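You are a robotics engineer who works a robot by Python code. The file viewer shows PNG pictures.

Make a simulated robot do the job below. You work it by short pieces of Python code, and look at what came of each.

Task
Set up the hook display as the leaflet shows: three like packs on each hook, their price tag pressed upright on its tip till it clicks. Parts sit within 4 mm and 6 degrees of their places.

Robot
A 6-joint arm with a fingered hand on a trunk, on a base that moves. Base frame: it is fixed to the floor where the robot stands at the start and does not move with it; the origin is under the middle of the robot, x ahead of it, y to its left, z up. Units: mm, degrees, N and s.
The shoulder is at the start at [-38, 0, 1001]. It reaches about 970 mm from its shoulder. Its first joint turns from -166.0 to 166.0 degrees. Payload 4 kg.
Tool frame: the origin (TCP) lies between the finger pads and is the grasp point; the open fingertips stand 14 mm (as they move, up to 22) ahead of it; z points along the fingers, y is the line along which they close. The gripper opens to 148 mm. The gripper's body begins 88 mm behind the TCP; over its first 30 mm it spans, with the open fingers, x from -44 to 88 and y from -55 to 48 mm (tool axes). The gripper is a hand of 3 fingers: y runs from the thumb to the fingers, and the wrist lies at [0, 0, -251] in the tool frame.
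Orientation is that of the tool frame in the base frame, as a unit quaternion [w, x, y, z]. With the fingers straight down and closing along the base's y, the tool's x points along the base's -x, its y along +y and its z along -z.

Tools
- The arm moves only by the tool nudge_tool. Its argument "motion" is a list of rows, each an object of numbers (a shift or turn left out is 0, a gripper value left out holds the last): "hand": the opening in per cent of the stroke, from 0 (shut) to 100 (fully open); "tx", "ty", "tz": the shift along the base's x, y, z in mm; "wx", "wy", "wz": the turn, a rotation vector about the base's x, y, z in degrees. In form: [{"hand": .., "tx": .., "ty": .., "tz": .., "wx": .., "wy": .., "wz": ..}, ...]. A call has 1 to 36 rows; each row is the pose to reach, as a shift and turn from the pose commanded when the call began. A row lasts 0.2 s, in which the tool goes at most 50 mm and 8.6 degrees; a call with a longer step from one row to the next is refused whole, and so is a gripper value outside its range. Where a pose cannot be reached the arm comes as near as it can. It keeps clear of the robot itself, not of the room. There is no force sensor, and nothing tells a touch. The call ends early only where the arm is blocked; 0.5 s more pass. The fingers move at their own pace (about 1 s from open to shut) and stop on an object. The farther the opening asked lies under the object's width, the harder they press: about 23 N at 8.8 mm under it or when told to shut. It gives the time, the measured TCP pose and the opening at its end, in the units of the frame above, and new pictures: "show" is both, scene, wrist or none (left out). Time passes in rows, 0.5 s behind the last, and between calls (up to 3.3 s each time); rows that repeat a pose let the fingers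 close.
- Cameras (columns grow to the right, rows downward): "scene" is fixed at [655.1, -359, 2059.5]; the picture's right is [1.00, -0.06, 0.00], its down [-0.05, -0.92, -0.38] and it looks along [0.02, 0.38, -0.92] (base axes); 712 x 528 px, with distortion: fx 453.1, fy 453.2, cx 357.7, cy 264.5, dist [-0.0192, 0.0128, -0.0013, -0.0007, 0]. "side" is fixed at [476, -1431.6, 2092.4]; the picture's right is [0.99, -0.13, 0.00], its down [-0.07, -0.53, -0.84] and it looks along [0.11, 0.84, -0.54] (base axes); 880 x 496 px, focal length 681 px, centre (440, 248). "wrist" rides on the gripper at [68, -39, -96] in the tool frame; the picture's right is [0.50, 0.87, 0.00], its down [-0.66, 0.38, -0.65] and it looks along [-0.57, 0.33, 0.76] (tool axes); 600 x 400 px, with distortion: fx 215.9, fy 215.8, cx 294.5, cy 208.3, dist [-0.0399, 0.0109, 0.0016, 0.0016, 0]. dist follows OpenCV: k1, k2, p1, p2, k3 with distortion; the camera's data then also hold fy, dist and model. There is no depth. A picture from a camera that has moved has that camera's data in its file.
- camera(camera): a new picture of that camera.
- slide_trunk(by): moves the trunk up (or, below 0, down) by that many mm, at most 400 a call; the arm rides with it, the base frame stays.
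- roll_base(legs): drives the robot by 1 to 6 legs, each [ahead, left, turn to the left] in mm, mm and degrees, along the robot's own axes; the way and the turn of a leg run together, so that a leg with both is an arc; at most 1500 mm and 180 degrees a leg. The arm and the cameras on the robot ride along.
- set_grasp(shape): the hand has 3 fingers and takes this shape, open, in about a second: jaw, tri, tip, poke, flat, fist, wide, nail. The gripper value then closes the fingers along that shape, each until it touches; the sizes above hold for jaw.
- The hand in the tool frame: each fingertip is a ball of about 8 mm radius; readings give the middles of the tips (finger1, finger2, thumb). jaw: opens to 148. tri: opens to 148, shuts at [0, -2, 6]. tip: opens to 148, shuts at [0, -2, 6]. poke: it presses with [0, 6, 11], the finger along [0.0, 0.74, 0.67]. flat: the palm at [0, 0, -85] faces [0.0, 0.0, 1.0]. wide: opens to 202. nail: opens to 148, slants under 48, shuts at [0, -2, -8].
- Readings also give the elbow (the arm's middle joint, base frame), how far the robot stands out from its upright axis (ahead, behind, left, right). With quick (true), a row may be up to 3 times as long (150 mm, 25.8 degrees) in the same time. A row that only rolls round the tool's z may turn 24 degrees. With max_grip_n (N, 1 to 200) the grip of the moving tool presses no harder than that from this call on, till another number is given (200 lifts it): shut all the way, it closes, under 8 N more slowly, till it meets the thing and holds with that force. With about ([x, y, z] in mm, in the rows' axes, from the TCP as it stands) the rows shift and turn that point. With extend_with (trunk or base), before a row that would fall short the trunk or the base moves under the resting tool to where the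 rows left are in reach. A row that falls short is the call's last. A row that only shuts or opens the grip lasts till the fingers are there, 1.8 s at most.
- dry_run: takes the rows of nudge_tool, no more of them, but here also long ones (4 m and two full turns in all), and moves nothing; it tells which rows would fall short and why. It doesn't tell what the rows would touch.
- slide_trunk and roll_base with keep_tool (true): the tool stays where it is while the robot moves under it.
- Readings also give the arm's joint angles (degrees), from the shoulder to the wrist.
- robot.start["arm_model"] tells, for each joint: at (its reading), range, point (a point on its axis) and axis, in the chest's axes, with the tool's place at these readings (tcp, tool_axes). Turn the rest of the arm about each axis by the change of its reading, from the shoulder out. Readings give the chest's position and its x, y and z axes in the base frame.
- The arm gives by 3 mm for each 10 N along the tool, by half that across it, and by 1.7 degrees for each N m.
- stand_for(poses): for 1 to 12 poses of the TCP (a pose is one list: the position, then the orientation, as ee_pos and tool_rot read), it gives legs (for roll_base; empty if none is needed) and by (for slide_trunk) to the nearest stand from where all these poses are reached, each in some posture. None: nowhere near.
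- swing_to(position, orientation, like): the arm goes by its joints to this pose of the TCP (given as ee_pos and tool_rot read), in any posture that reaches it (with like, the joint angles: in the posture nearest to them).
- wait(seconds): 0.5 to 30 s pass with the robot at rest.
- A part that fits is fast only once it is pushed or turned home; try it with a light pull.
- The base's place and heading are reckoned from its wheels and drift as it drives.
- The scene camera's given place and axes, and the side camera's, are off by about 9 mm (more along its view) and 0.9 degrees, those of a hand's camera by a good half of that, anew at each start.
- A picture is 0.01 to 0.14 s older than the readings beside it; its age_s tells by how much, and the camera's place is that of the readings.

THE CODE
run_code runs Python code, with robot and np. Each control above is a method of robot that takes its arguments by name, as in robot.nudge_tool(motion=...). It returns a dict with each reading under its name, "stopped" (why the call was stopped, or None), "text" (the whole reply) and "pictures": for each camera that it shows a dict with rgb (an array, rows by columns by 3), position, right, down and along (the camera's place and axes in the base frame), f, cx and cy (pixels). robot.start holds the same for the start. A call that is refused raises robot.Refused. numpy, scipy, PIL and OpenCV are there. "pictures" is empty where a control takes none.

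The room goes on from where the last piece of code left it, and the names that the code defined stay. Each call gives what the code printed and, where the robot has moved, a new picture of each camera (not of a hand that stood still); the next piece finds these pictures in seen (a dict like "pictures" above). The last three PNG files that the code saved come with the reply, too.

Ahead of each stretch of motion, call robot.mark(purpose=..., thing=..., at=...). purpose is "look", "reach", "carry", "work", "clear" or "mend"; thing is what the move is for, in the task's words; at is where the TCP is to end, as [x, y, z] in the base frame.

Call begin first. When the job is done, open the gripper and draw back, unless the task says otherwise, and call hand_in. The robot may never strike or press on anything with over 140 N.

Request:
begin()

```text
The code runs in /workdir/runs/start0.
clock: 0.0
ee_pos: [346.1, 2.8, 1240.6]
tool_rot: [0.0, 0.0, 1.0, -0.001]
finger_gap: 147.9
shape: jaw
fingertips: [[71.5, 41.4, 5.5], [-71.3, 40.6, 6.8], [0.4, -82.1, 5.9]]
joint angles: [-0.7, -8.5, 0.0, 73.6, -0.1, 103.6, -89.3]
elbow: [16.5, -3.6, 1374.2]
trunk travel left (down, up): [-150.0, 167.0]
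robot x, y, heading: [1.4, 3.1, -0.0]
stands out: [428.0, 316.0, 349.0, 260.0]
chest position: [-66.6, -0.6, 1006.9]
chest axes: [[0.9806, 0.0, -0.196], [0.0, 1.0, 0.0], [0.196, 0.0, 0.9806]]
at 0 s; pictures: scene, wrist, side
```

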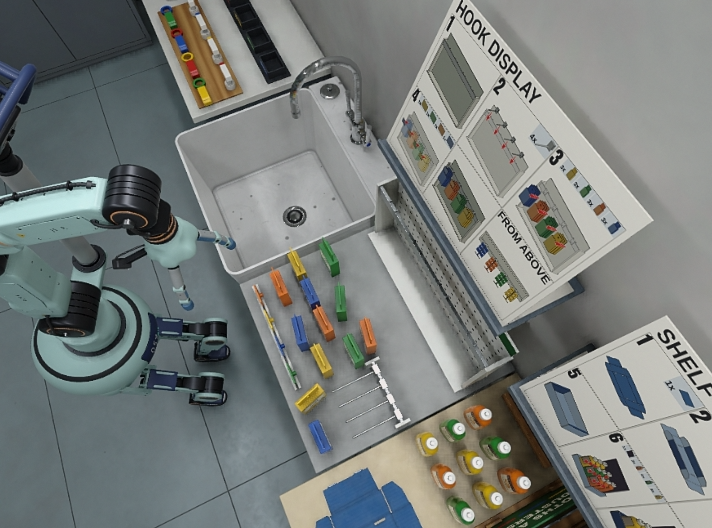

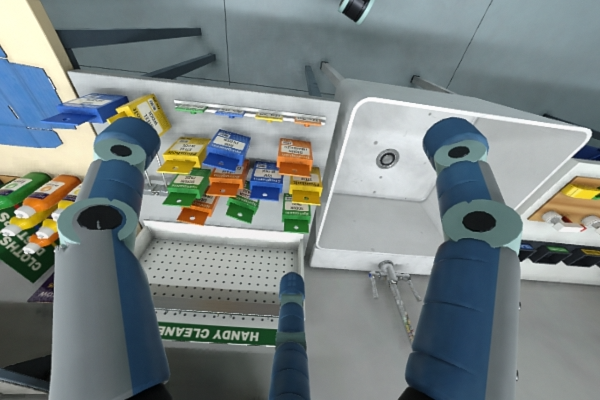

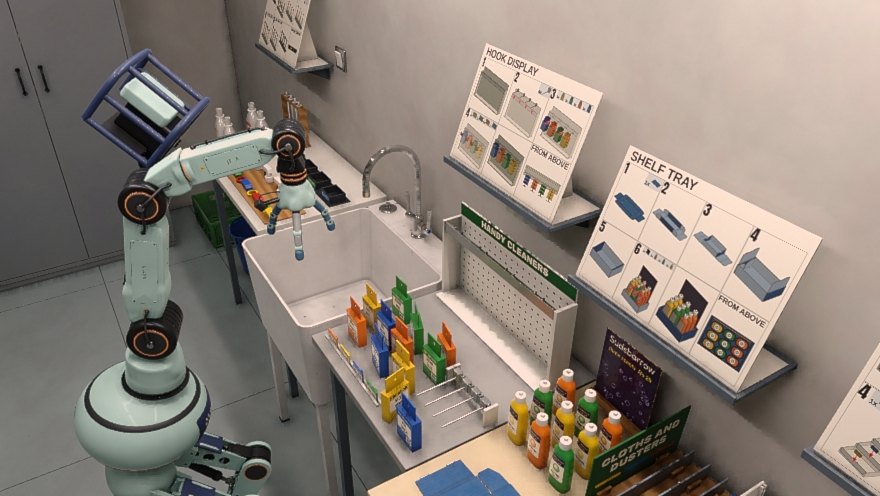

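```python
import numpy as np, cv2
from PIL import Image
print(robot.start.keys())
P=robot.start['pictures']
for k,v in P.items():
    print(k,{a:(b if a!='rgb' else b.shape) for a,b in v.items()})
print(robot.start['arm_model'])
def crop(img,box,s,name):
    x0,y0,x1,y1=box
    c=cv2.resize(img[y0:y1,x0:x1],None,fx=s,fy=s,interpolation=cv2.INTER_CUBIC)
    Image.fromarray(c).save(name)
crop(P['scene']['rgb'],(380,0,660,330),4,'a.png')
crop(P['scene']['rgb'],(230,170,530,480),4,'b.png')
crop(P['side']['rgb'],(300,190,600,480),4,'c.png')
```

```text
dict_keys(['stopped', 'text', 'clock', 'ee_pos', 'tool_rot', 'finger_gap', 'shape', 'fingertips', 'joint angles', 'elbow', 'trunk travel left (down, up)', 'robot x, y, heading', 'stands out', 'chest position', 'chest axes', 'pictures', 'arm_model'])
scene {'position': array([ 655.1, -359. , 2059.5]), 'right': array([ 0.9982, -0.0593,  0.    ]), 'down': array([-0.0548, -0.9217, -0.3839]), 'along': array([ 0.0228,  0.3832, -0.9234]), 'f': 453.1, 'cx': 357.7, 'cy': 264.5, 'fy': 453.2, 'dist': array([-0.0192,  0.0128, -0.0013, -0.0007,  0.    ]), 'model': 'radial', 'age_s': 0.075, 'rgb': (528, 712, 3)}
wrist {'position': array([ 276. ,  -36. , 1337.2]), 'right': array([-0.4995,  0.8662, -0.    ]), 'down': array([0.6551, 0.3778, 0.6544]), 'along': array([ 0.5668,  0.3268, -0.7562]), 'f': 215.9, 'cx': 294.5, 'cy': 208.3, 'fy': 215.8, 'dist': array([-0.0399,  0.0109,  0.0016,  0.0016,  0.    ]), 'model': 'radial', 'age_s': 0.085, 'rgb': (400, 600, 3)}
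side {'position': array([  476. , -1431.6,  2092.4]), 'right': array([ 0.991 , -0.1339,  0.    ]), 'down': array([-0.0717, -0.5302, -0.8449]), 'along': array([ 0.1132,  0.8372, -0.535 ]), 'f': 681.4, 'cx': 440.0, 'cy': 248.0, 'age_s': 0.096, 'rgb': (496, 880, 3)}
{'at': [-0.73, -8.53, 0.0, 73.58, -0.13, 103.61, -89.29], 'range': [[-164.0, 164.0], [-84.0, 118.0], [0.0, 0.0], [2.0, 147.0], [-164.0, 164.0], [-115.0, 115.0], [-172.0, 172.0]], 'point': [[30.0, 0.0, -167.5], [30.0, 0.0, 0.0], [13.4, -0.2, 111.1], [12.1, -0.2, 375.9], [96.3, 0.8, 457.0], [309.4, 3.6, 556.1], [323.2, 3.6, 487.5]], 'axis': [[0.0, 0.0, -1.0], [-0.0128, 0.9999, 0.0], [0.0, 0.0, 0.0], [-0.0128, 0.9999, 0.0], [0.9066, 0.0116, 0.4218], [-0.0118, 0.9999, -0.0021], [0.1966, 0.0002, -0.9805]], 'slides': [False, False, False, False, False, False, False], 'tcp': [358.7, 3.6, 310.4], 'tool_axes': [[-0.9805, 0.0004, -0.1966], [0.0004, 1.0, 0.0003], [0.1966, 0.0002, -0.9805]]}
at 0 s; pictures: a.png, b.png, c.png
```

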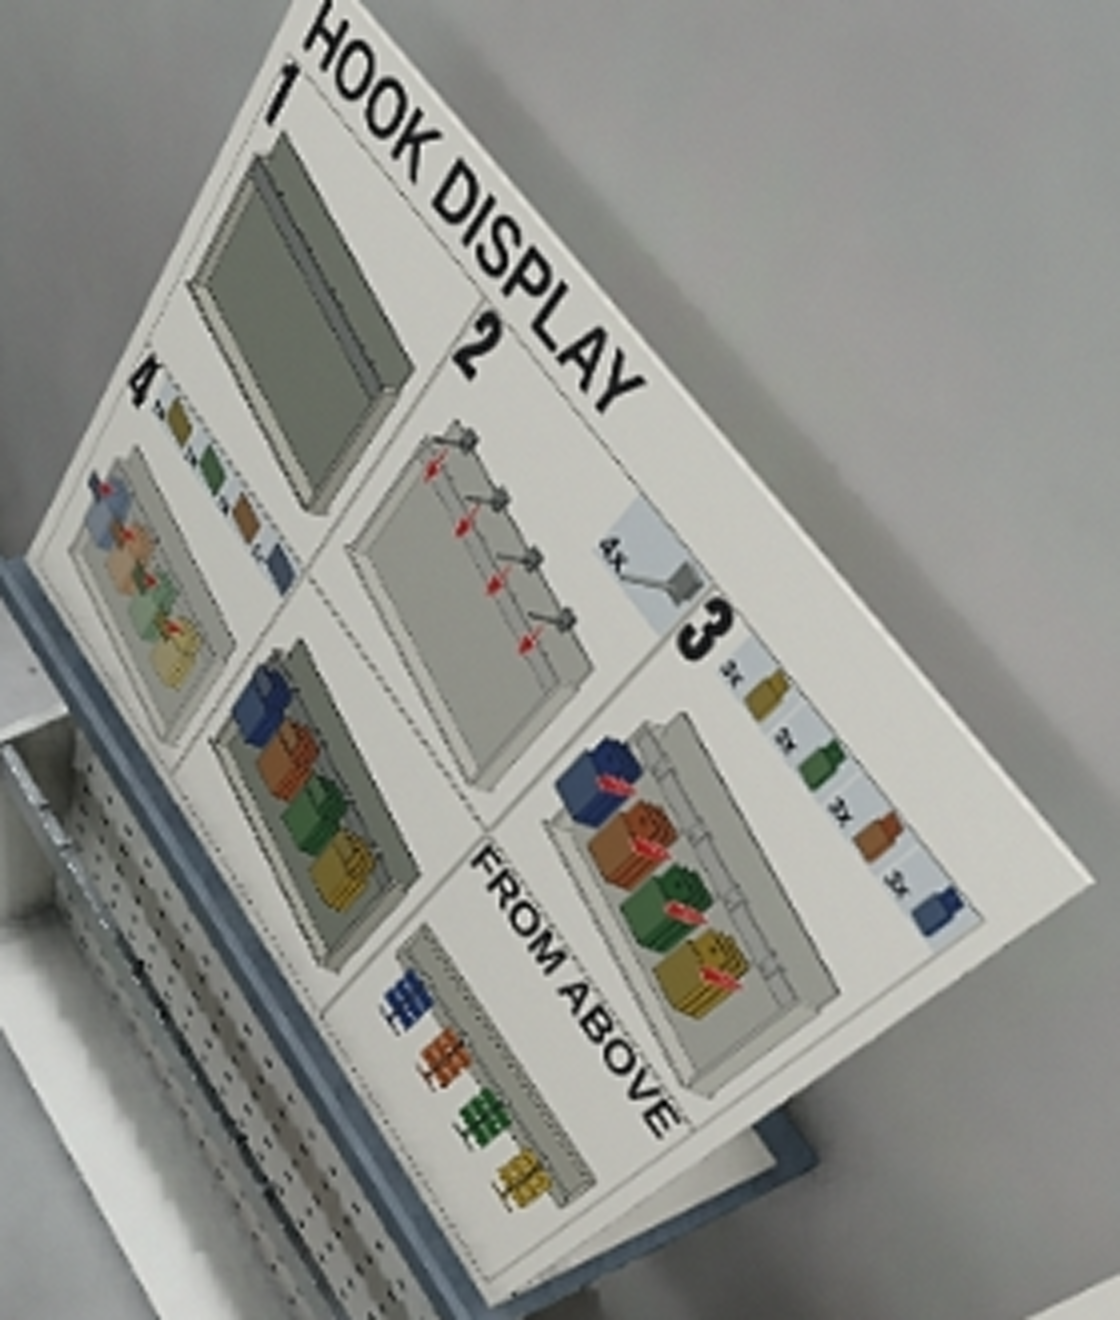

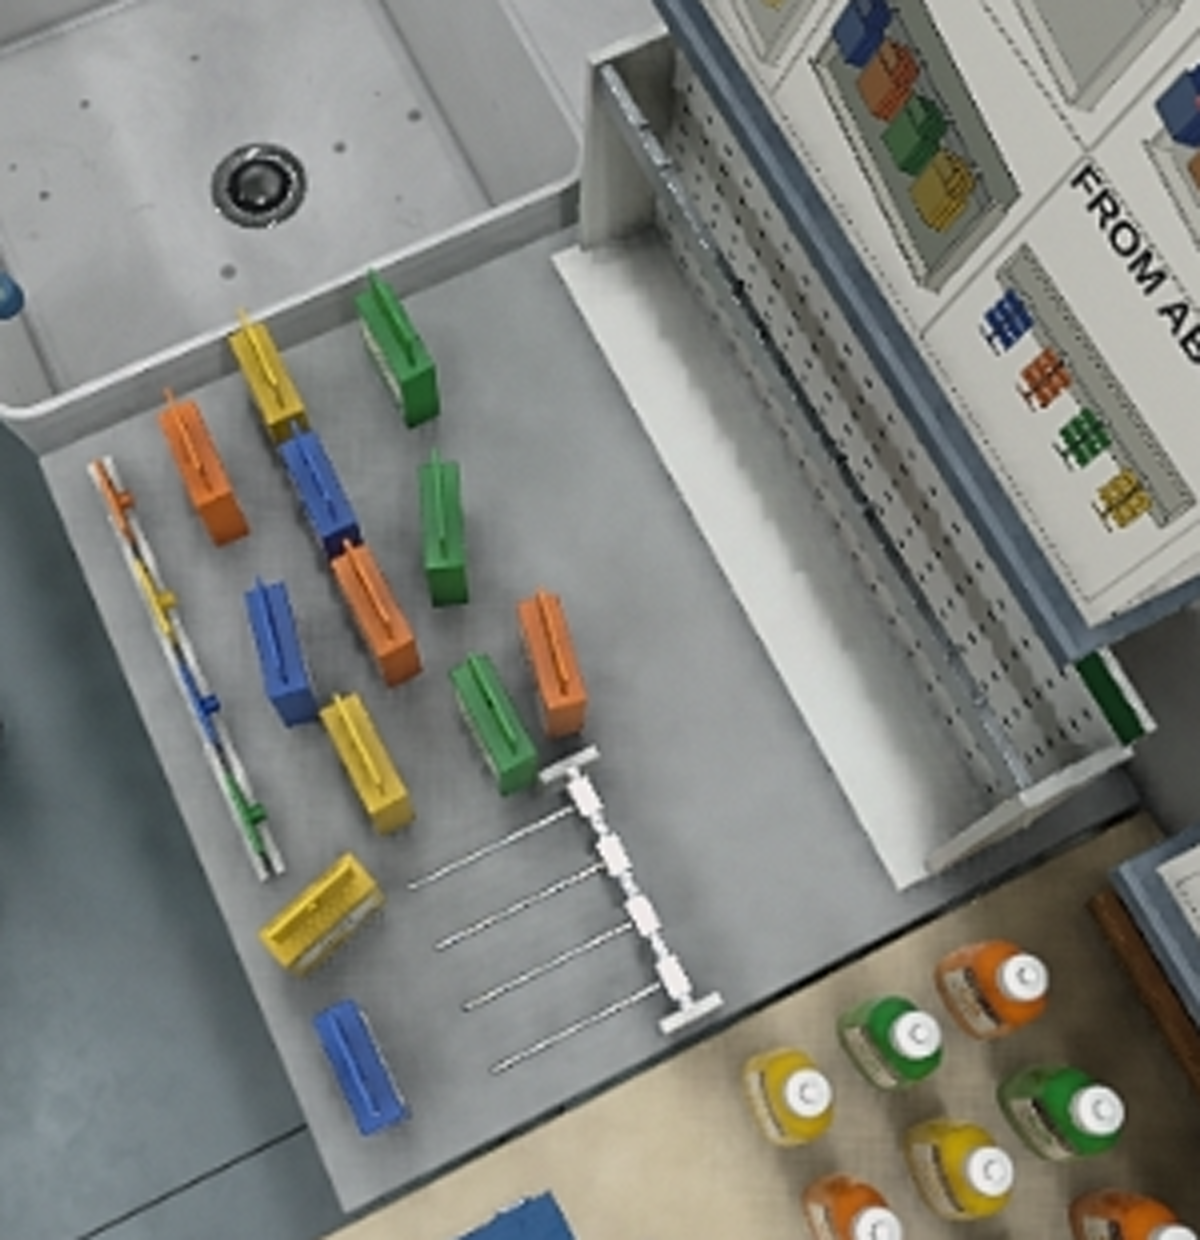

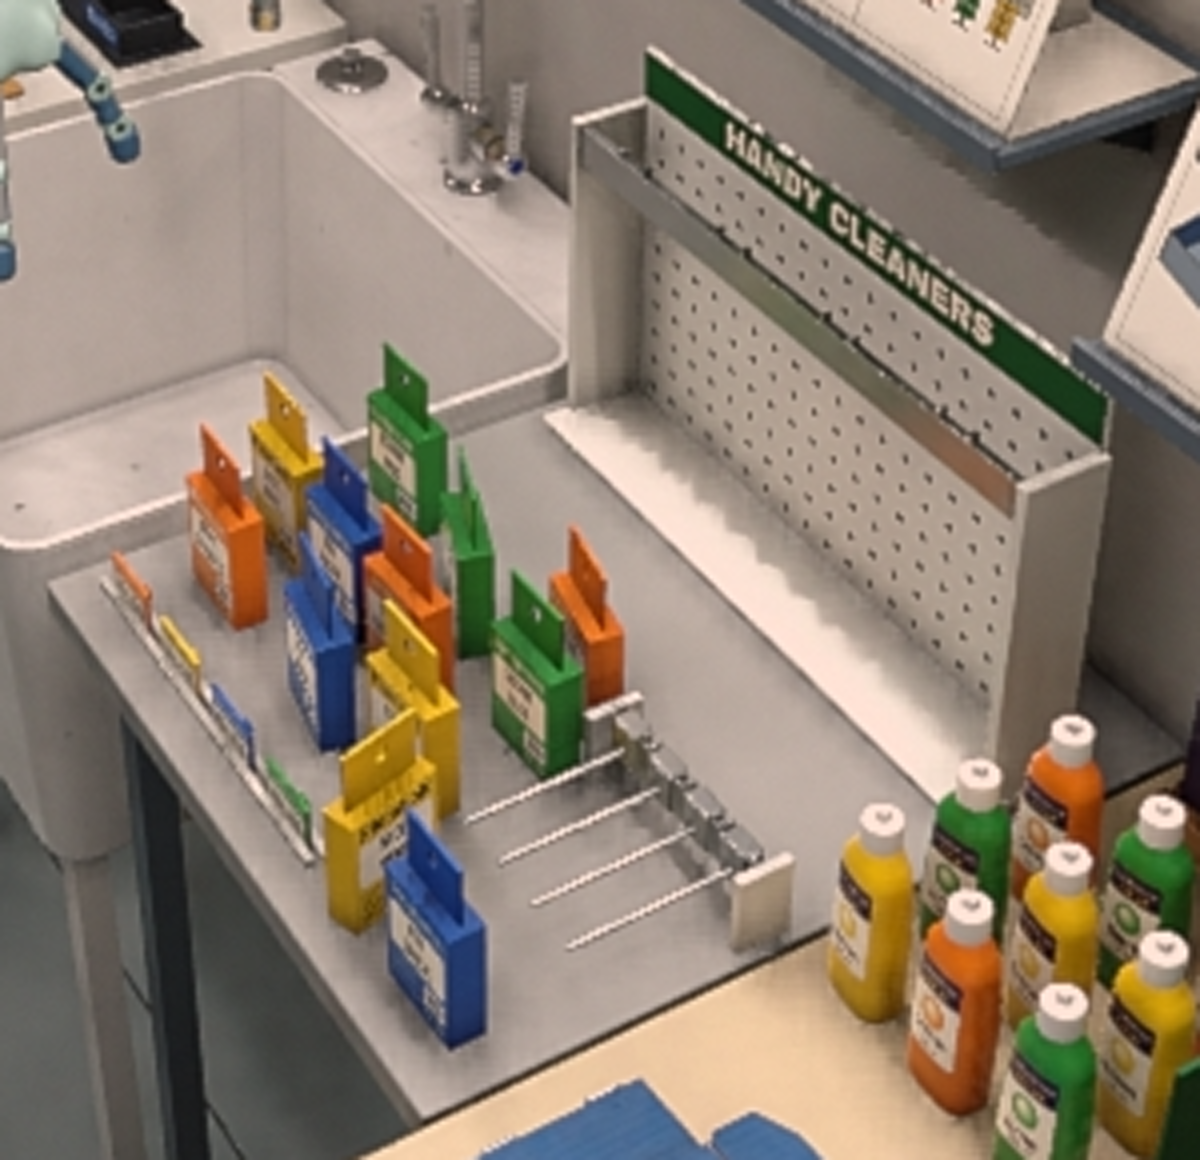

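```python
crop(P['side']['rgb'],(440,30,620,240),6,'a.png')
crop(P['wrist']['rgb'],(40,60,360,360),4,'b.png')
# rectify leaflet from scene
img=P['scene']['rgb']
src=np.float32([[462,-20],[653,220],[503,327],[387,140]])
dst=np.float32([[0,0],[1400,0],[1400,1100],[0,1100]])
H=cv2.getPerspectiveTransform(src,dst)
Image.fromarray(cv2.warpPerspective(img,H,(1400,1100),flags=cv2.INTER_CUBIC)).save('c.png')
```

```text
at 0 s; pictures: a.png, b.png, c.png
```

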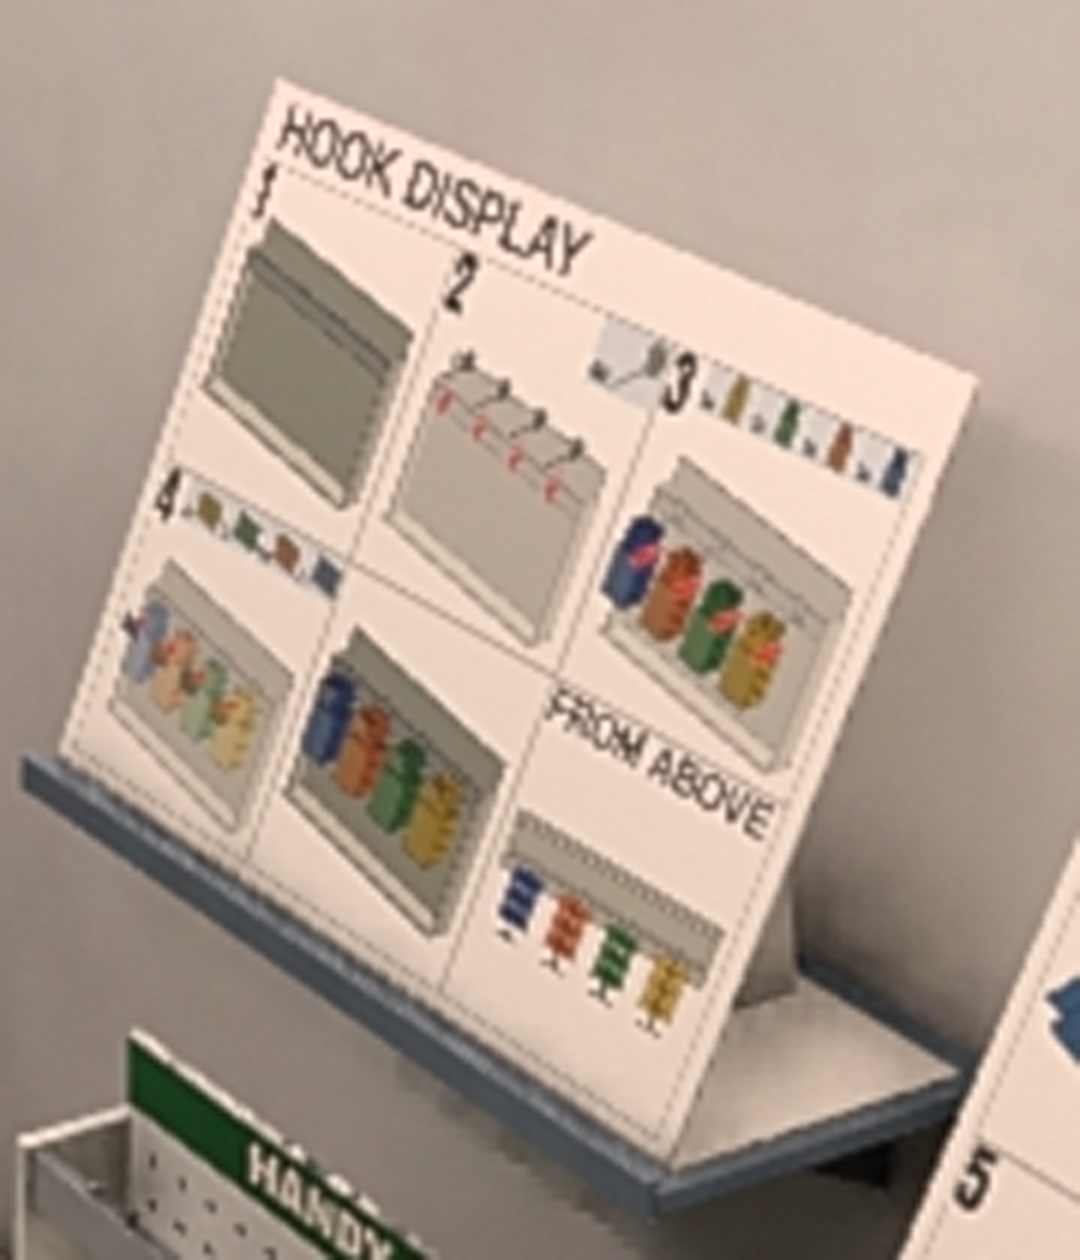

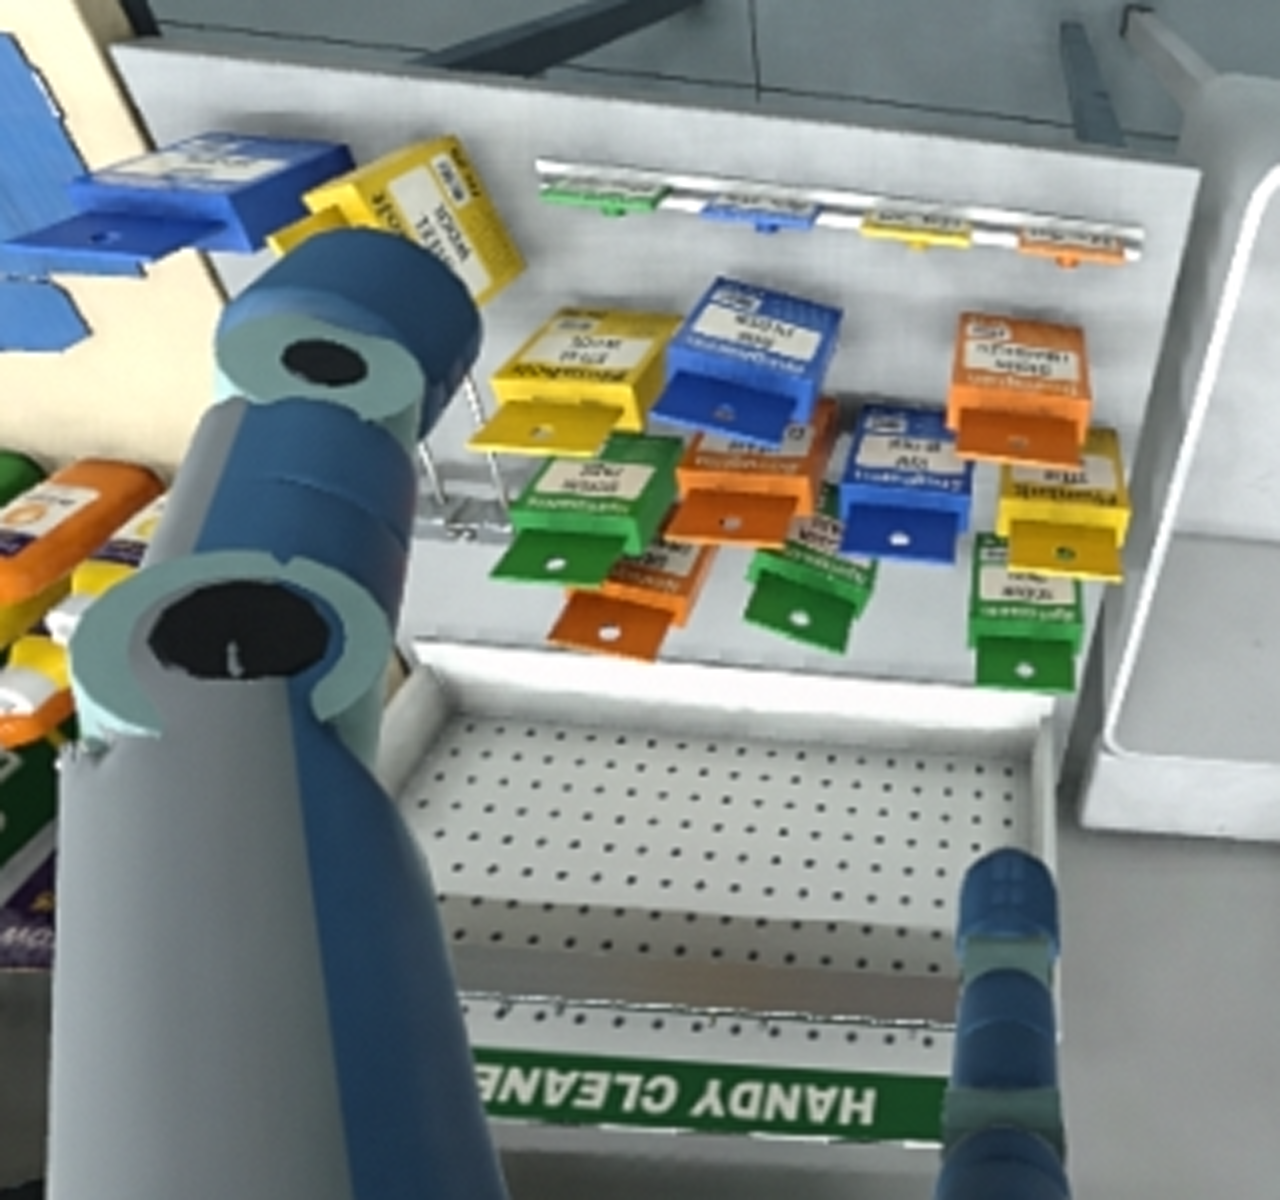

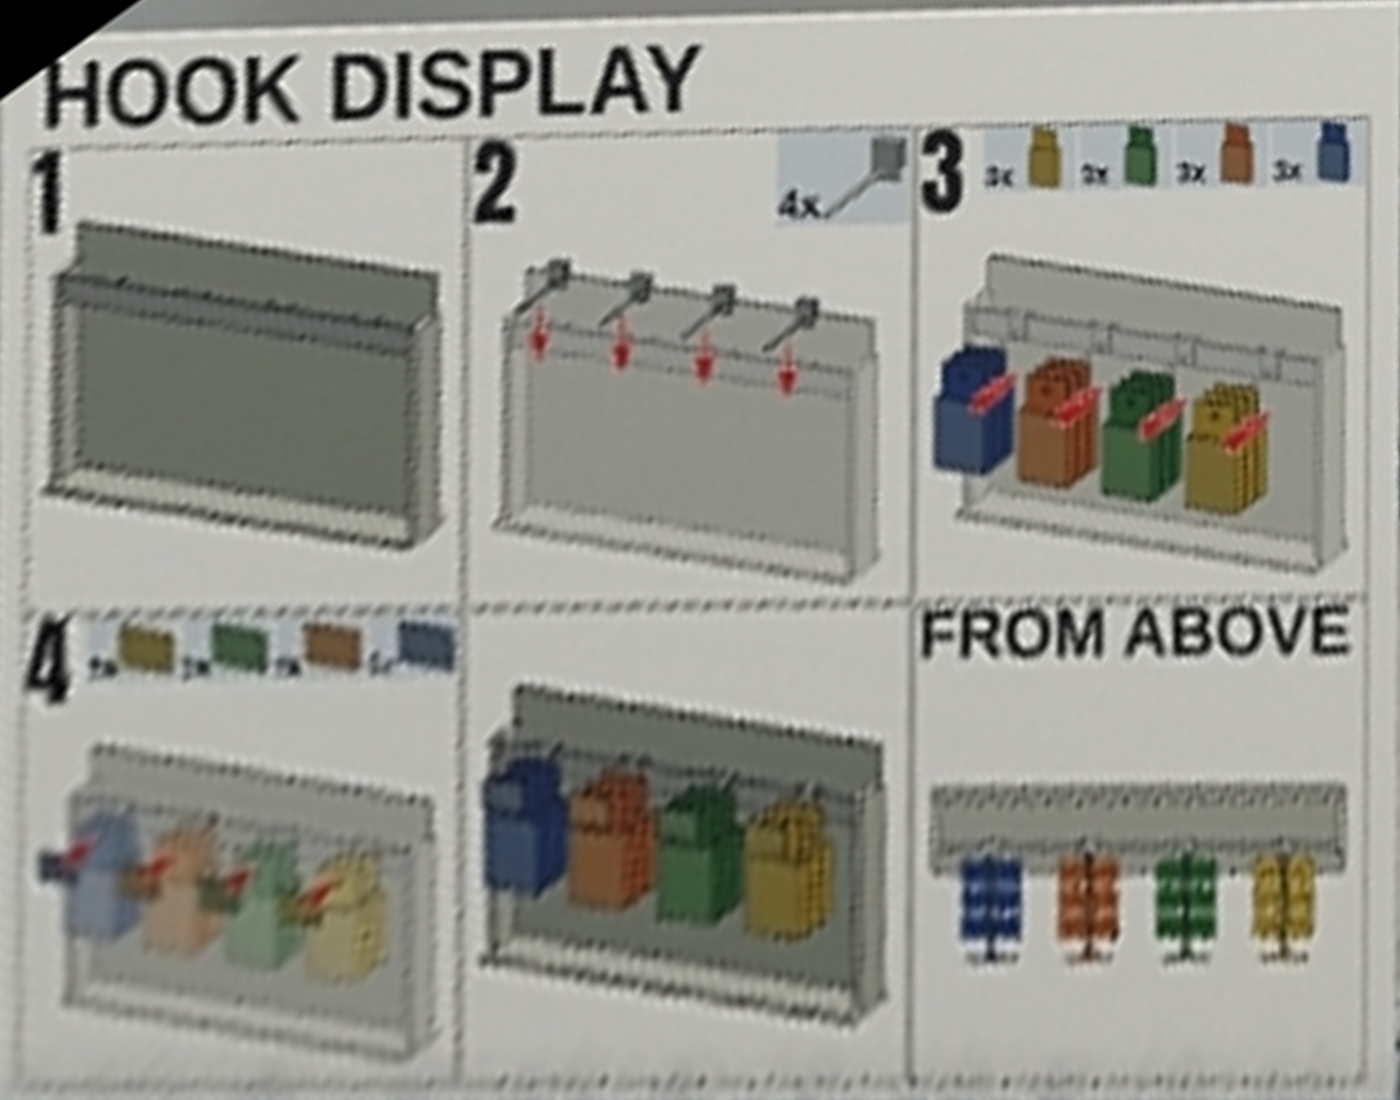

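```python
from scipy.spatial.transform import Rotation as Rot
from scipy.optimize import least_squares
np.set_printoptions(precision=1,suppress=True,linewidth=160)
def camR(c):
    R=np.array([c['right'],c['down'],c['along']],float)
    u,s,vt=np.linalg.svd(R); return u@vt
def KD(c):
    K=np.array([[c['f'],0,c['cx']],[0,c.get('fy',c['f']),c['cy']],[0,0,1]],float)
    return K,np.array(c.get('dist',np.zeros(5)),float)
def proj(c,X):
    X=np.atleast_2d(np.array(X,float)); R=camR(c); K,D=KD(c)
    Y=(X-c['position'])@R.T
    x=Y[:,0]/Y[:,2]; y=Y[:,1]/Y[:,2]; r2=x*x+y*y
    k=1+D[0]*r2+D[1]*r2*r2+D[4]*r2**3
    xd=x*k+2*D[2]*x*y+D[3]*(r2+2*x*x); yd=y*k+D[2]*(r2+2*y*y)+2*D[3]*x*y
    return np.stack([K[0,0]*xd+K[0,2],K[1,1]*yd+K[1,2]],1)
def ray(c,uv):
    K,D=KD(c)
    p=cv2.undistortPointsIter(np.array(uv,float).reshape(-1,1,2),K,D,None,None,(3,100,1e-9)).reshape(-1,2)
    d=np.c_[p,np.ones(len(p))]@camR(c)
    d/=np.linalg.norm(d,axis=1)[:,None]
    return d[0] if len(d)==1 else d
def tri(obs):
    A=np.zeros((3,3));b=np.zeros(3)
    for c,uv in obs:
        d=ray(c,uv);M=np.eye(3)-np.outer(d,d);A+=M;b+=M@c['position']
    X=np.linalg.solve(A,b)
    return X,[ (proj(c,X)[0]-uv).round(1) for c,uv in obs]
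def onplane(c,uv,p0,n):
    d=ray(c,uv); n=np.array(n,float); t=((np.array(p0,float)-c['position'])@n)/(d@n)
    return c['position']+d*(t[...,None] if np.ndim(t) else t)
def onz(c,uv,z): return onplane(c,uv,[0,0,z],[0,0,1])
def cp(box,s,x,y): return np.array([box[0]+(x+.5)/s-.5,box[1]+(y+.5)/s-.5])
S=lambda x,y:cp((230,170),4,x,y)
D_=lambda x,y:cp((300,190),4,x,y)
W=lambda x,y:cp((40,60),4,x,y)
sc,sd,w0=P['scene'],P['side'],P['wrist']
pts={'tableFL':[(sc,S(40,458)),(sd,D_(49,584)),(w0,W(1199,171))],
'tableFR':[(sc,S(345,1211)),(sd,D_(422,1118)),(w0,W(110,45))],
'baseFL':[(sc,S(553,256)),(sd,D_(544,413)),(w0,W(1052,700))],
'baseFR':[(sc,S(900,888)),(w0,W(412,643))],
'sideLtopF':[(sc,S(590,60)),(sd,D_(574,121))],
'sideRtopF':[(sc,S(1025,800)),(sd,D_(1020,487))],
'tip1':[(sc,S(410,887)),(sd,D_(467,822))],
'tip2':[(sc,S(437,948)),(sd,D_(499,863))],
'tip3':[(sc,S(463,1008)),(sd,D_(531,905))],
'tip4':[(sc,S(492,1071)),(sd,D_(567,948))],
'root1':[(sc,S(572,808)),(sd,D_(625,753))],
'root4':[(sc,S(660,986)),(sd,D_(730,873))],
'tabO1':[(sd,D_(204,424)),(sc,S(168,390)),(w0,W(1080,466))],
'tabG1':[(sd,D_(386,343)),(sc,S(371,269)),(w0,W(1074,691))],
'tabB4':[(sd,D_(409,810)),(sc,S(328,1006)),(w0,W(147,260))],
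}
for k,o in pts.items(): print(k,*tri(o))
```

```text
tableFL [332.6 108.8 841.8] [array([-4. , -0.8]), array([5.9, 0.1]), array([ 0.9, -3.1])]
tableFR [ 546.7 -397.2  849.5] [array([-1.7, -0.7]), array([ 4.5, -1.3]), array([-1.4, -4.3])]
baseFL [705.  237.1 868.4] [array([-5.3, -1.5]), array([ 5.5, -1.3]), array([-1.1, -2. ])]
baseFR [ 916.2 -224.3  856.1] [array([ 0.7, -2.2]), array([-1.5, -1.3])]
sideLtopF [ 724.7  241.3 1116.7] [array([-5.5, -0.4]), array([4.7, 0. ])]
sideRtopF [ 918.2 -217.5 1120.4] [array([-4.4, -0.1]), array([ 3.7, -0.8])]
tip1 [ 590.8 -212.3  888. ] [array([-3.4, -0.4]), array([3.5, 0.2])]
tip2 [ 606.3 -250.3  889.2] [array([-3.5, -0.3]), array([3.6, 0.2])]
tip3 [ 620.9 -286.7  889.3] [array([-3.4, -0.3]), array([3.5, 0.1])]
tip4 [ 637.  -324.1  890.7] [array([-3.3, -0.3]), array([3.4, 0.1])]
root1 [ 695.7 -170.5  893.9] [array([-3.4, -0.3]), array([ 3.4, -0. ])]
root4 [ 741.9 -281.6  894.9] [array([-3.5, -0.3]), array([ 3.5, -0.1])]
tabO1 [449.9  96.9 983.2] [array([ 5.3, -0.8]), array([-4.2, -1. ]), array([-0.2, -3.3])]
tabG1 [581.1 174.2 987.2] [array([ 5.1, -1.2]), array([-4.7, -1.2]), array([-1. , -2.6])]
tabB4 [ 551.9 -289.2  985.4] [array([ 4.1, -2.3]), array([-1.6,  0.5]), array([ 0.2, -4.6])]
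at 0 s; pictures: none, as the robot has not moved
```

```python
crop(P['scene']['rgb'],(0,150,300,450),4,'a.png')
crop(P['side']['rgb'],(60,150,400,496),3,'b.png')
crop(P['side']['rgb'],(400,330,520,450),10,'c.png')
L=lambda x,y:cp((440,30),6,x,y)
A=lambda x,y:cp((380,0),4,x,y)
print('shelf FL',tri([(sc,A(0,560)),(sd,L(22,755))]))
print('shelf FR',tri([(sc,S(1085,640)),(sd,L(655,1185))]))
print('shelf BR',tri([(sc,A(815,1160)),(sd,L(970,1070))]))
print('leaf TR',tri([(sc,A(1095,882)),(sd,L(978,378))]))
print('header TR',tri([(sc,S(1155,725)),(sd,D_(1110,400))]))
print(proj(sc,np.array(robot.start['ee_pos'])+np.array([[-71.5,41.4,-5.5],[71.3,40.6,-6.8],[-.4,-82.1,-5.9]])))
print(proj(sd,np.array(robot.start['ee_pos'])+np.array([[-71.5,41.4,-5.5],[71.3,40.6,-6.8],[-.4,-82.1,-5.9]])))
print(proj(w0,np.array(robot.start['ee_pos'])+np.array([[-71.5,41.4,-5.5],[71.3,40.6,-6.8],[-.4,-82.1,-5.9]])))
```

```text
shelf FL (array([ 718.9,  205.6, 1334.3]), [array([-6.5, -0.5]), array([4.8, 0. ])])
shelf FR (array([ 893. , -186.6, 1332.3]), [array([-5., -0.]), array([ 3.5, -0.9])])
shelf BR (array([1035. , -130.4, 1342.6]), [array([-8.3,  0.7]), array([ 5.2, -2.2])])
leaf TR (array([ 989.1, -143.8, 1619.1]), [array([-5.3,  1. ]), array([ 2.2, -1.4])])
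header TR (array([ 977.2, -190.7, 1158.8]), [array([-5.1, -0. ]), array([ 4. , -1.1])])
[[156.5 247.3]
 [227.9 244.1]
 [186.9 304.2]]
[[278.  230.2]
 [336.8 226.8]
 [305.9 255.3]]
[[439.5 131.3]
 [292.4 272.5]
 [146.6 131.2]]
at 0 s; pictures: a.png, b.png, c.png
```

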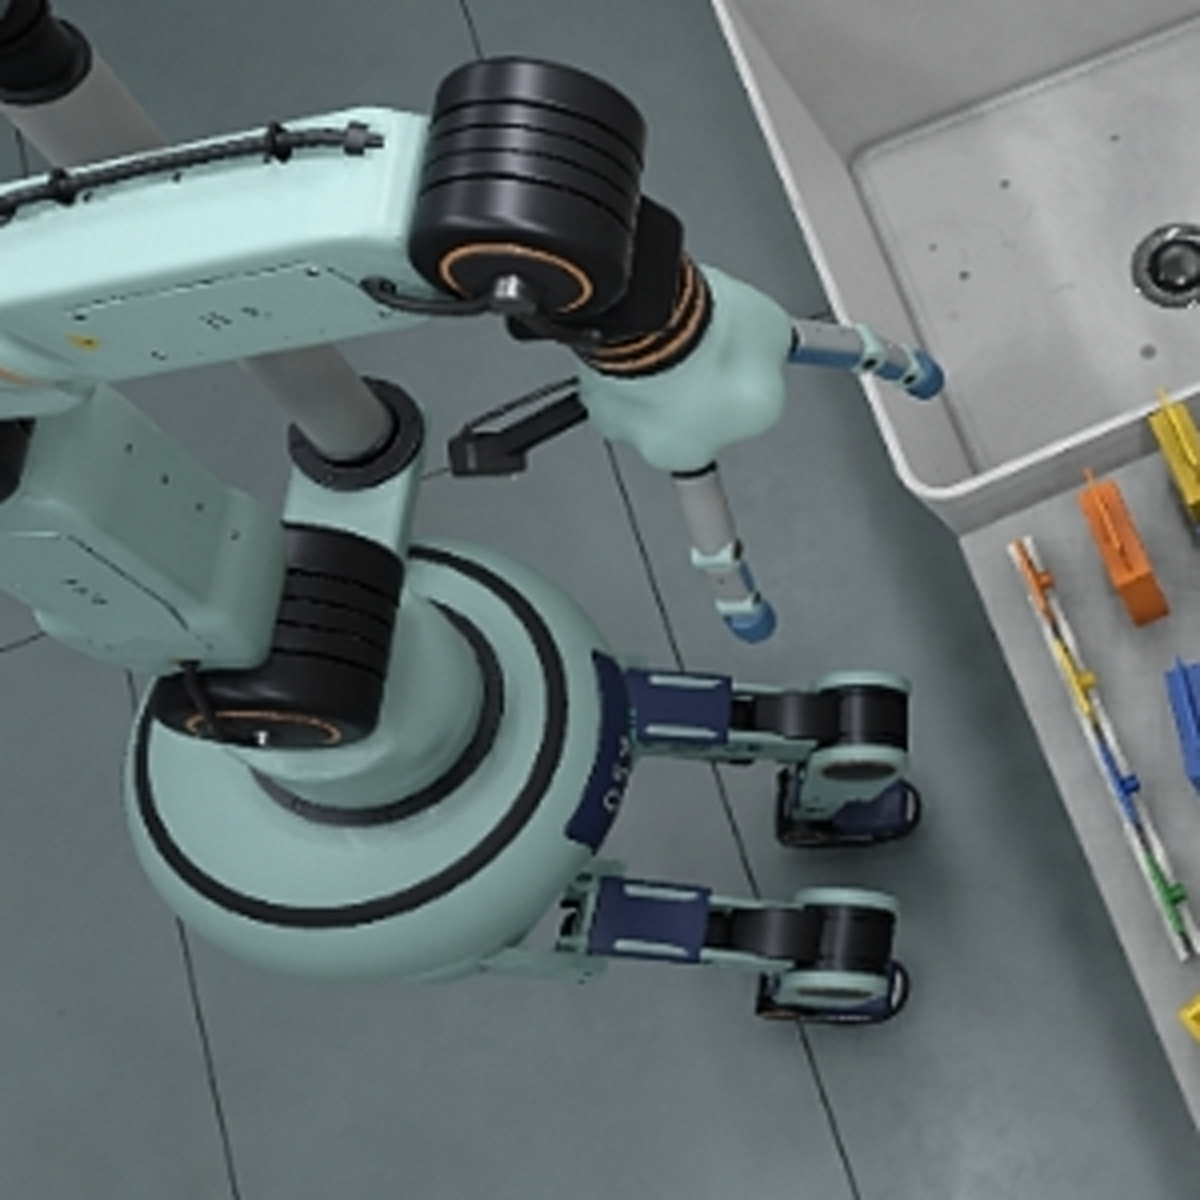

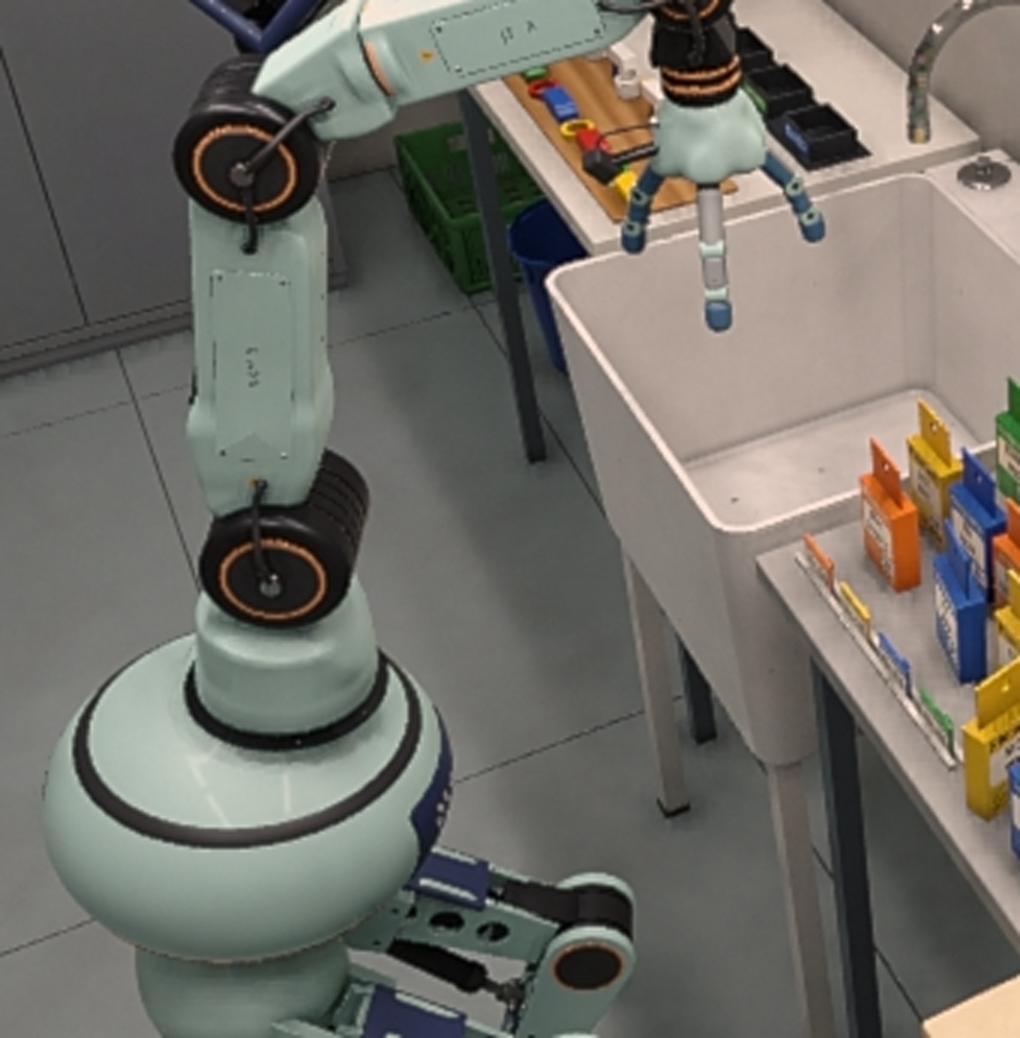

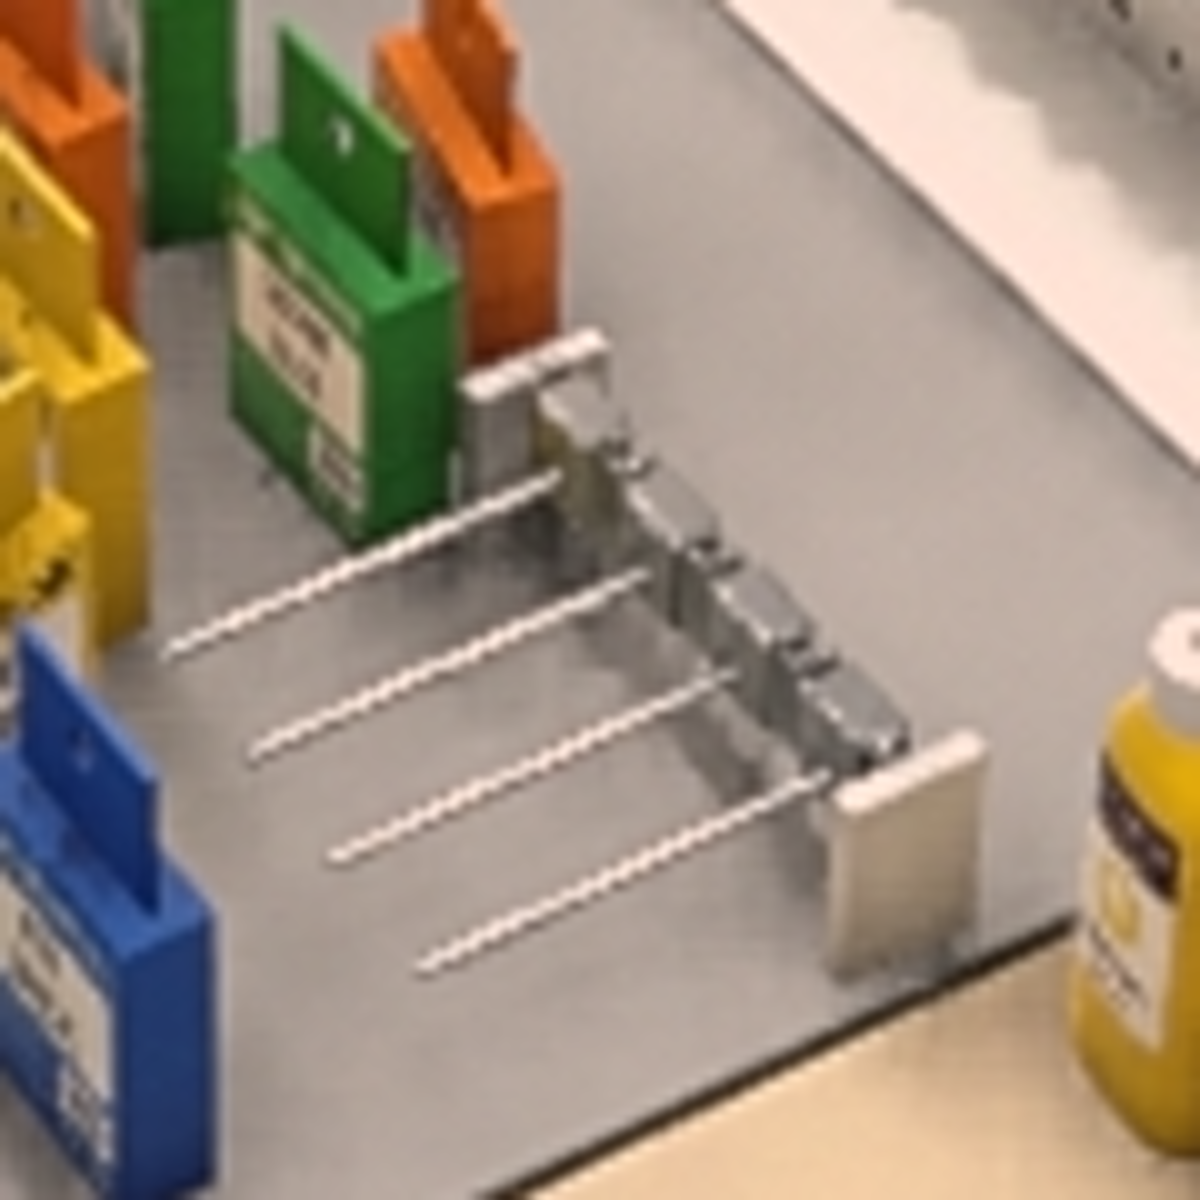

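```python
def adj(c,p):
    c2=dict(c); R=camR(c)@Rot.from_rotvec(np.radians(p[3:6])).as_matrix().T
    c2['position']=np.array(c['position'])+p[:3]; c2['right'],c2['down'],c2['along']=R
    return c2
pts['shelfFL']=[(sc,A(0,560)),(sd,L(22,755))]
pts['shelfFR']=[(sc,S(1085,640)),(sd,L(655,1185))]
pts['leafTR']=[(sc,A(1095,882)),(sd,L(978,378))]
pts['headTR']=[(sc,S(1155,725)),(sd,D_(1110,400))]
pts['drain']=[(sc,S(258,185)),(w0,np.array([388.5,158.5]))]
ee=np.array(robot.start['ee_pos'])
tips=ee+np.array([[-71.5,41.4,-5.5],[71.3,40.6,-6.8],[-.4,-82.1,-5.9]])
known=[(sc,tips[1],(231,244.2)),(sc,tips[2],(187.6,304.6)),(sd,tips[0],(270.3,229.5)),(sd,tips[1],(330.5,225.7)),(sd,tips[2],(299,255.3))]
cams=[sc,sd,w0]; ci=lambda c:[i for i,x in enumerate(cams) if x is c][0]
names=list(pts); X0=np.array([tri(pts[k])[0] for k in names])
def res(p):
    cs=[adj(c,p[6*i:6*i+6]) for i,c in enumerate(cams)]; X=p[18:].reshape(-1,3); r=[]
    for k,x in zip(names,X):
        for c,uv in pts[k]: r+=list((proj(cs[ci(c)],x)[0]-uv)/0.5)
    for c,x,uv in known: r+=list((proj(cs[ci(c)],x)[0]-uv)/0.7)
    for i,s in enumerate([1,1,.55]): r+=list(p[6*i:6*i+3]/(7*s))+list(p[6*i+3:6*i+6]/(.55*s))
    g=lambda k:X[names.index(k)]
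    r+=[(g('tableFL')[2]-g('tableFR')[2])/.5,(g('sideLtopF')[2]-g('sideRtopF')[2])/1,(g('tabO1')[2]-g('tabB4')[2])/.5,(g('tabO1')[2]-g('tabG1')[2])/.5,(g('tip1')[2]-g('tip4')[2])/.5]
    return np.array(r)
s=least_squares(res,np.r_[np.zeros(18),X0.ravel()],loss='soft_l1')
print(np.round(s.x[:18].reshape(3,6),2).tolist(),s.cost)
sc1,sd1,w1=[adj(c,s.x[6*i:6*i+6]) for i,c in enumerate(cams)]
X=dict(zip(names,s.x[18:].reshape(-1,3)))
d=X['tableFR']-X['tableFL']; th=np.arctan2(d[0],-d[1]); print('heading table',np.degrees(th))
d=X['sideRtopF']-X['sideLtopF']; print('heading disp',np.degrees(np.arctan2(d[0],-d[1])))
Rw=Rot.from_euler('z',th).as_matrix()
for k in names: print(k,X[k],X[k]@Rw,[ (proj([sc1,sd1,w1][ci(c)],X[k])[0]-uv).round(1).tolist() for c,uv in pts[k]])
B=lambda x,y:cp((0,150),4,x,y); C=lambda x,y:cp((60,150),3,x,y)
print('knee',tri([(sc1,B(858,768)),(sd1,C(588,967))]))
print('shoulder cap',tri([(sc1,B(262,738)),(sd1,C(270,585))]))
print('wrist cap',tri([(sc1,B(508,290)),(sd1,np.array([289.5,141]))]))
print('belly',tri([(sc1,B(630,720)),(sd1,C(450,800))]))
```

```text
[[4.71, -3.32, -2.53, 0.55, 0.13, 1.05], [-1.15, 5.18, -1.25, -0.11, -0.44, -0.42], [-0.08, 2.61, -11.9, -0.09, 0.04, 0.02]] 16.8675094034005
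heading table 23.290814355849893
heading disp 23.393211971940545
tableFL [336.5 109.7 840.5] [352.5 -32.3 840.5] [[-0.0, 0.0], [0.2, 0.1], [0.1, -0.0]]
tableFR [ 552.6 -392.2  840.4] [ 352.5 -578.7  840.4] [[-0.1, -0.2], [0.1, 0.1], [-0.1, 0.0]]
baseFL [711.1 248.1 855.2] [751.3 -53.3 855.2] [[-0.3, 0.2], [0.4, -0.1], [0.2, 0.1]]
baseFR [ 914.6 -215.9  847.8] [ 754.7 -559.9  847.8] [[-0.0, 0.0], [0.0, 0.0]]
sideLtopF [ 730.7  253.1 1109.5] [ 771.2  -56.5 1109.5] [[0.1, 0.1], [-0.2, -0.1]]
sideRtopF [ 929.3 -206.1 1109.6] [ 772.1 -556.7 1109.6] [[-0.2, -0.0], [0.2, 0.0]]
tip1 [ 599.1 -206.6  883.8] [ 468.5 -426.6  883.8] [[0.2, 0.1], [-0.2, -0.1]]
tip2 [ 614.7 -244.1  883.8] [ 468.1 -467.3  883.8] [[0.0, 0.0], [-0.0, -0.0]]
tip3 [ 629.7 -280.2  883.4] [ 467.5 -506.3  883.4] [[-0.0, -0.0], [0.0, 0.0]]
tip4 [ 646.1 -317.2  883.8] [ 468.  -546.8  883.8] [[-0.1, -0.1], [0.1, 0.1]]
root1 [ 704.3 -161.9  886.1] [ 582.9 -427.2  886.1] [[0.5, 0.0], [-0.5, -0.0]]
root4 [ 751.6 -272.6  885.6] [ 582.6 -547.6  885.6] [[0.0, 0.0], [-0.0, 0.0]]
tabO1 [452.9 101.  976.8] [456.  -86.3 976.8] [[-0.3, 0.0], [-0.0, -0.2], [-0.2, 0.1]]
tabG1 [585.5 182.1 976.8] [609.8 -64.2 976.8] [[-0.2, 0.0], [0.1, 0.1], [0.1, 0.1]]
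tabB4 [ 557.6 -285.3  976.9] [ 399.3 -482.5  976.9] [[-0.3, -0.6], [0.8, 1.2], [0.2, -0.2]]
shelfFL [ 724.6  215.3 1328.8] [ 750.7  -88.7 1328.8] [[-0.2, -0.0], [0.3, 0.0]]
shelfFR [ 902.7 -177.4 1325.1] [ 759.  -519.9 1325.1] [[-0.2, -0.0], [0.3, -0.1]]
leafTR [ 999.6 -132.9 1612.3] [ 865.6 -517.3 1612.3] [[0.2, -0.0], [-0.7, 0.2]]
headTR [ 989.7 -177.8 1146.9] [ 838.7 -554.7 1146.9] [[-0.5, 0.0], [0.6, -0.1]]
drain [446.1 505.3 528.4] [609.6 287.7 528.4] [[-0.1, -0.4], [-0.4, -0.2]]
knee (array([118.7,  70.2, 343.7]), [array([-0.5, -0.1]), array([0.6, 0.2])])
shoulder cap (array([-37.4, -61.6, 993.8]), [array([-0.5, -0.1]), array([0.4, 0.2])])
wrist cap (array([ 351.8,  -50.2, 1505.1]), [array([0.7, 0.3]), array([-0.4, -0.2])])
belly (array([ 26.5,  42.8, 632.8]), [array([0.8, 0.2]), array([-0.9, -0.3])])
at 0 s; pictures: none, as the robot has not moved
```

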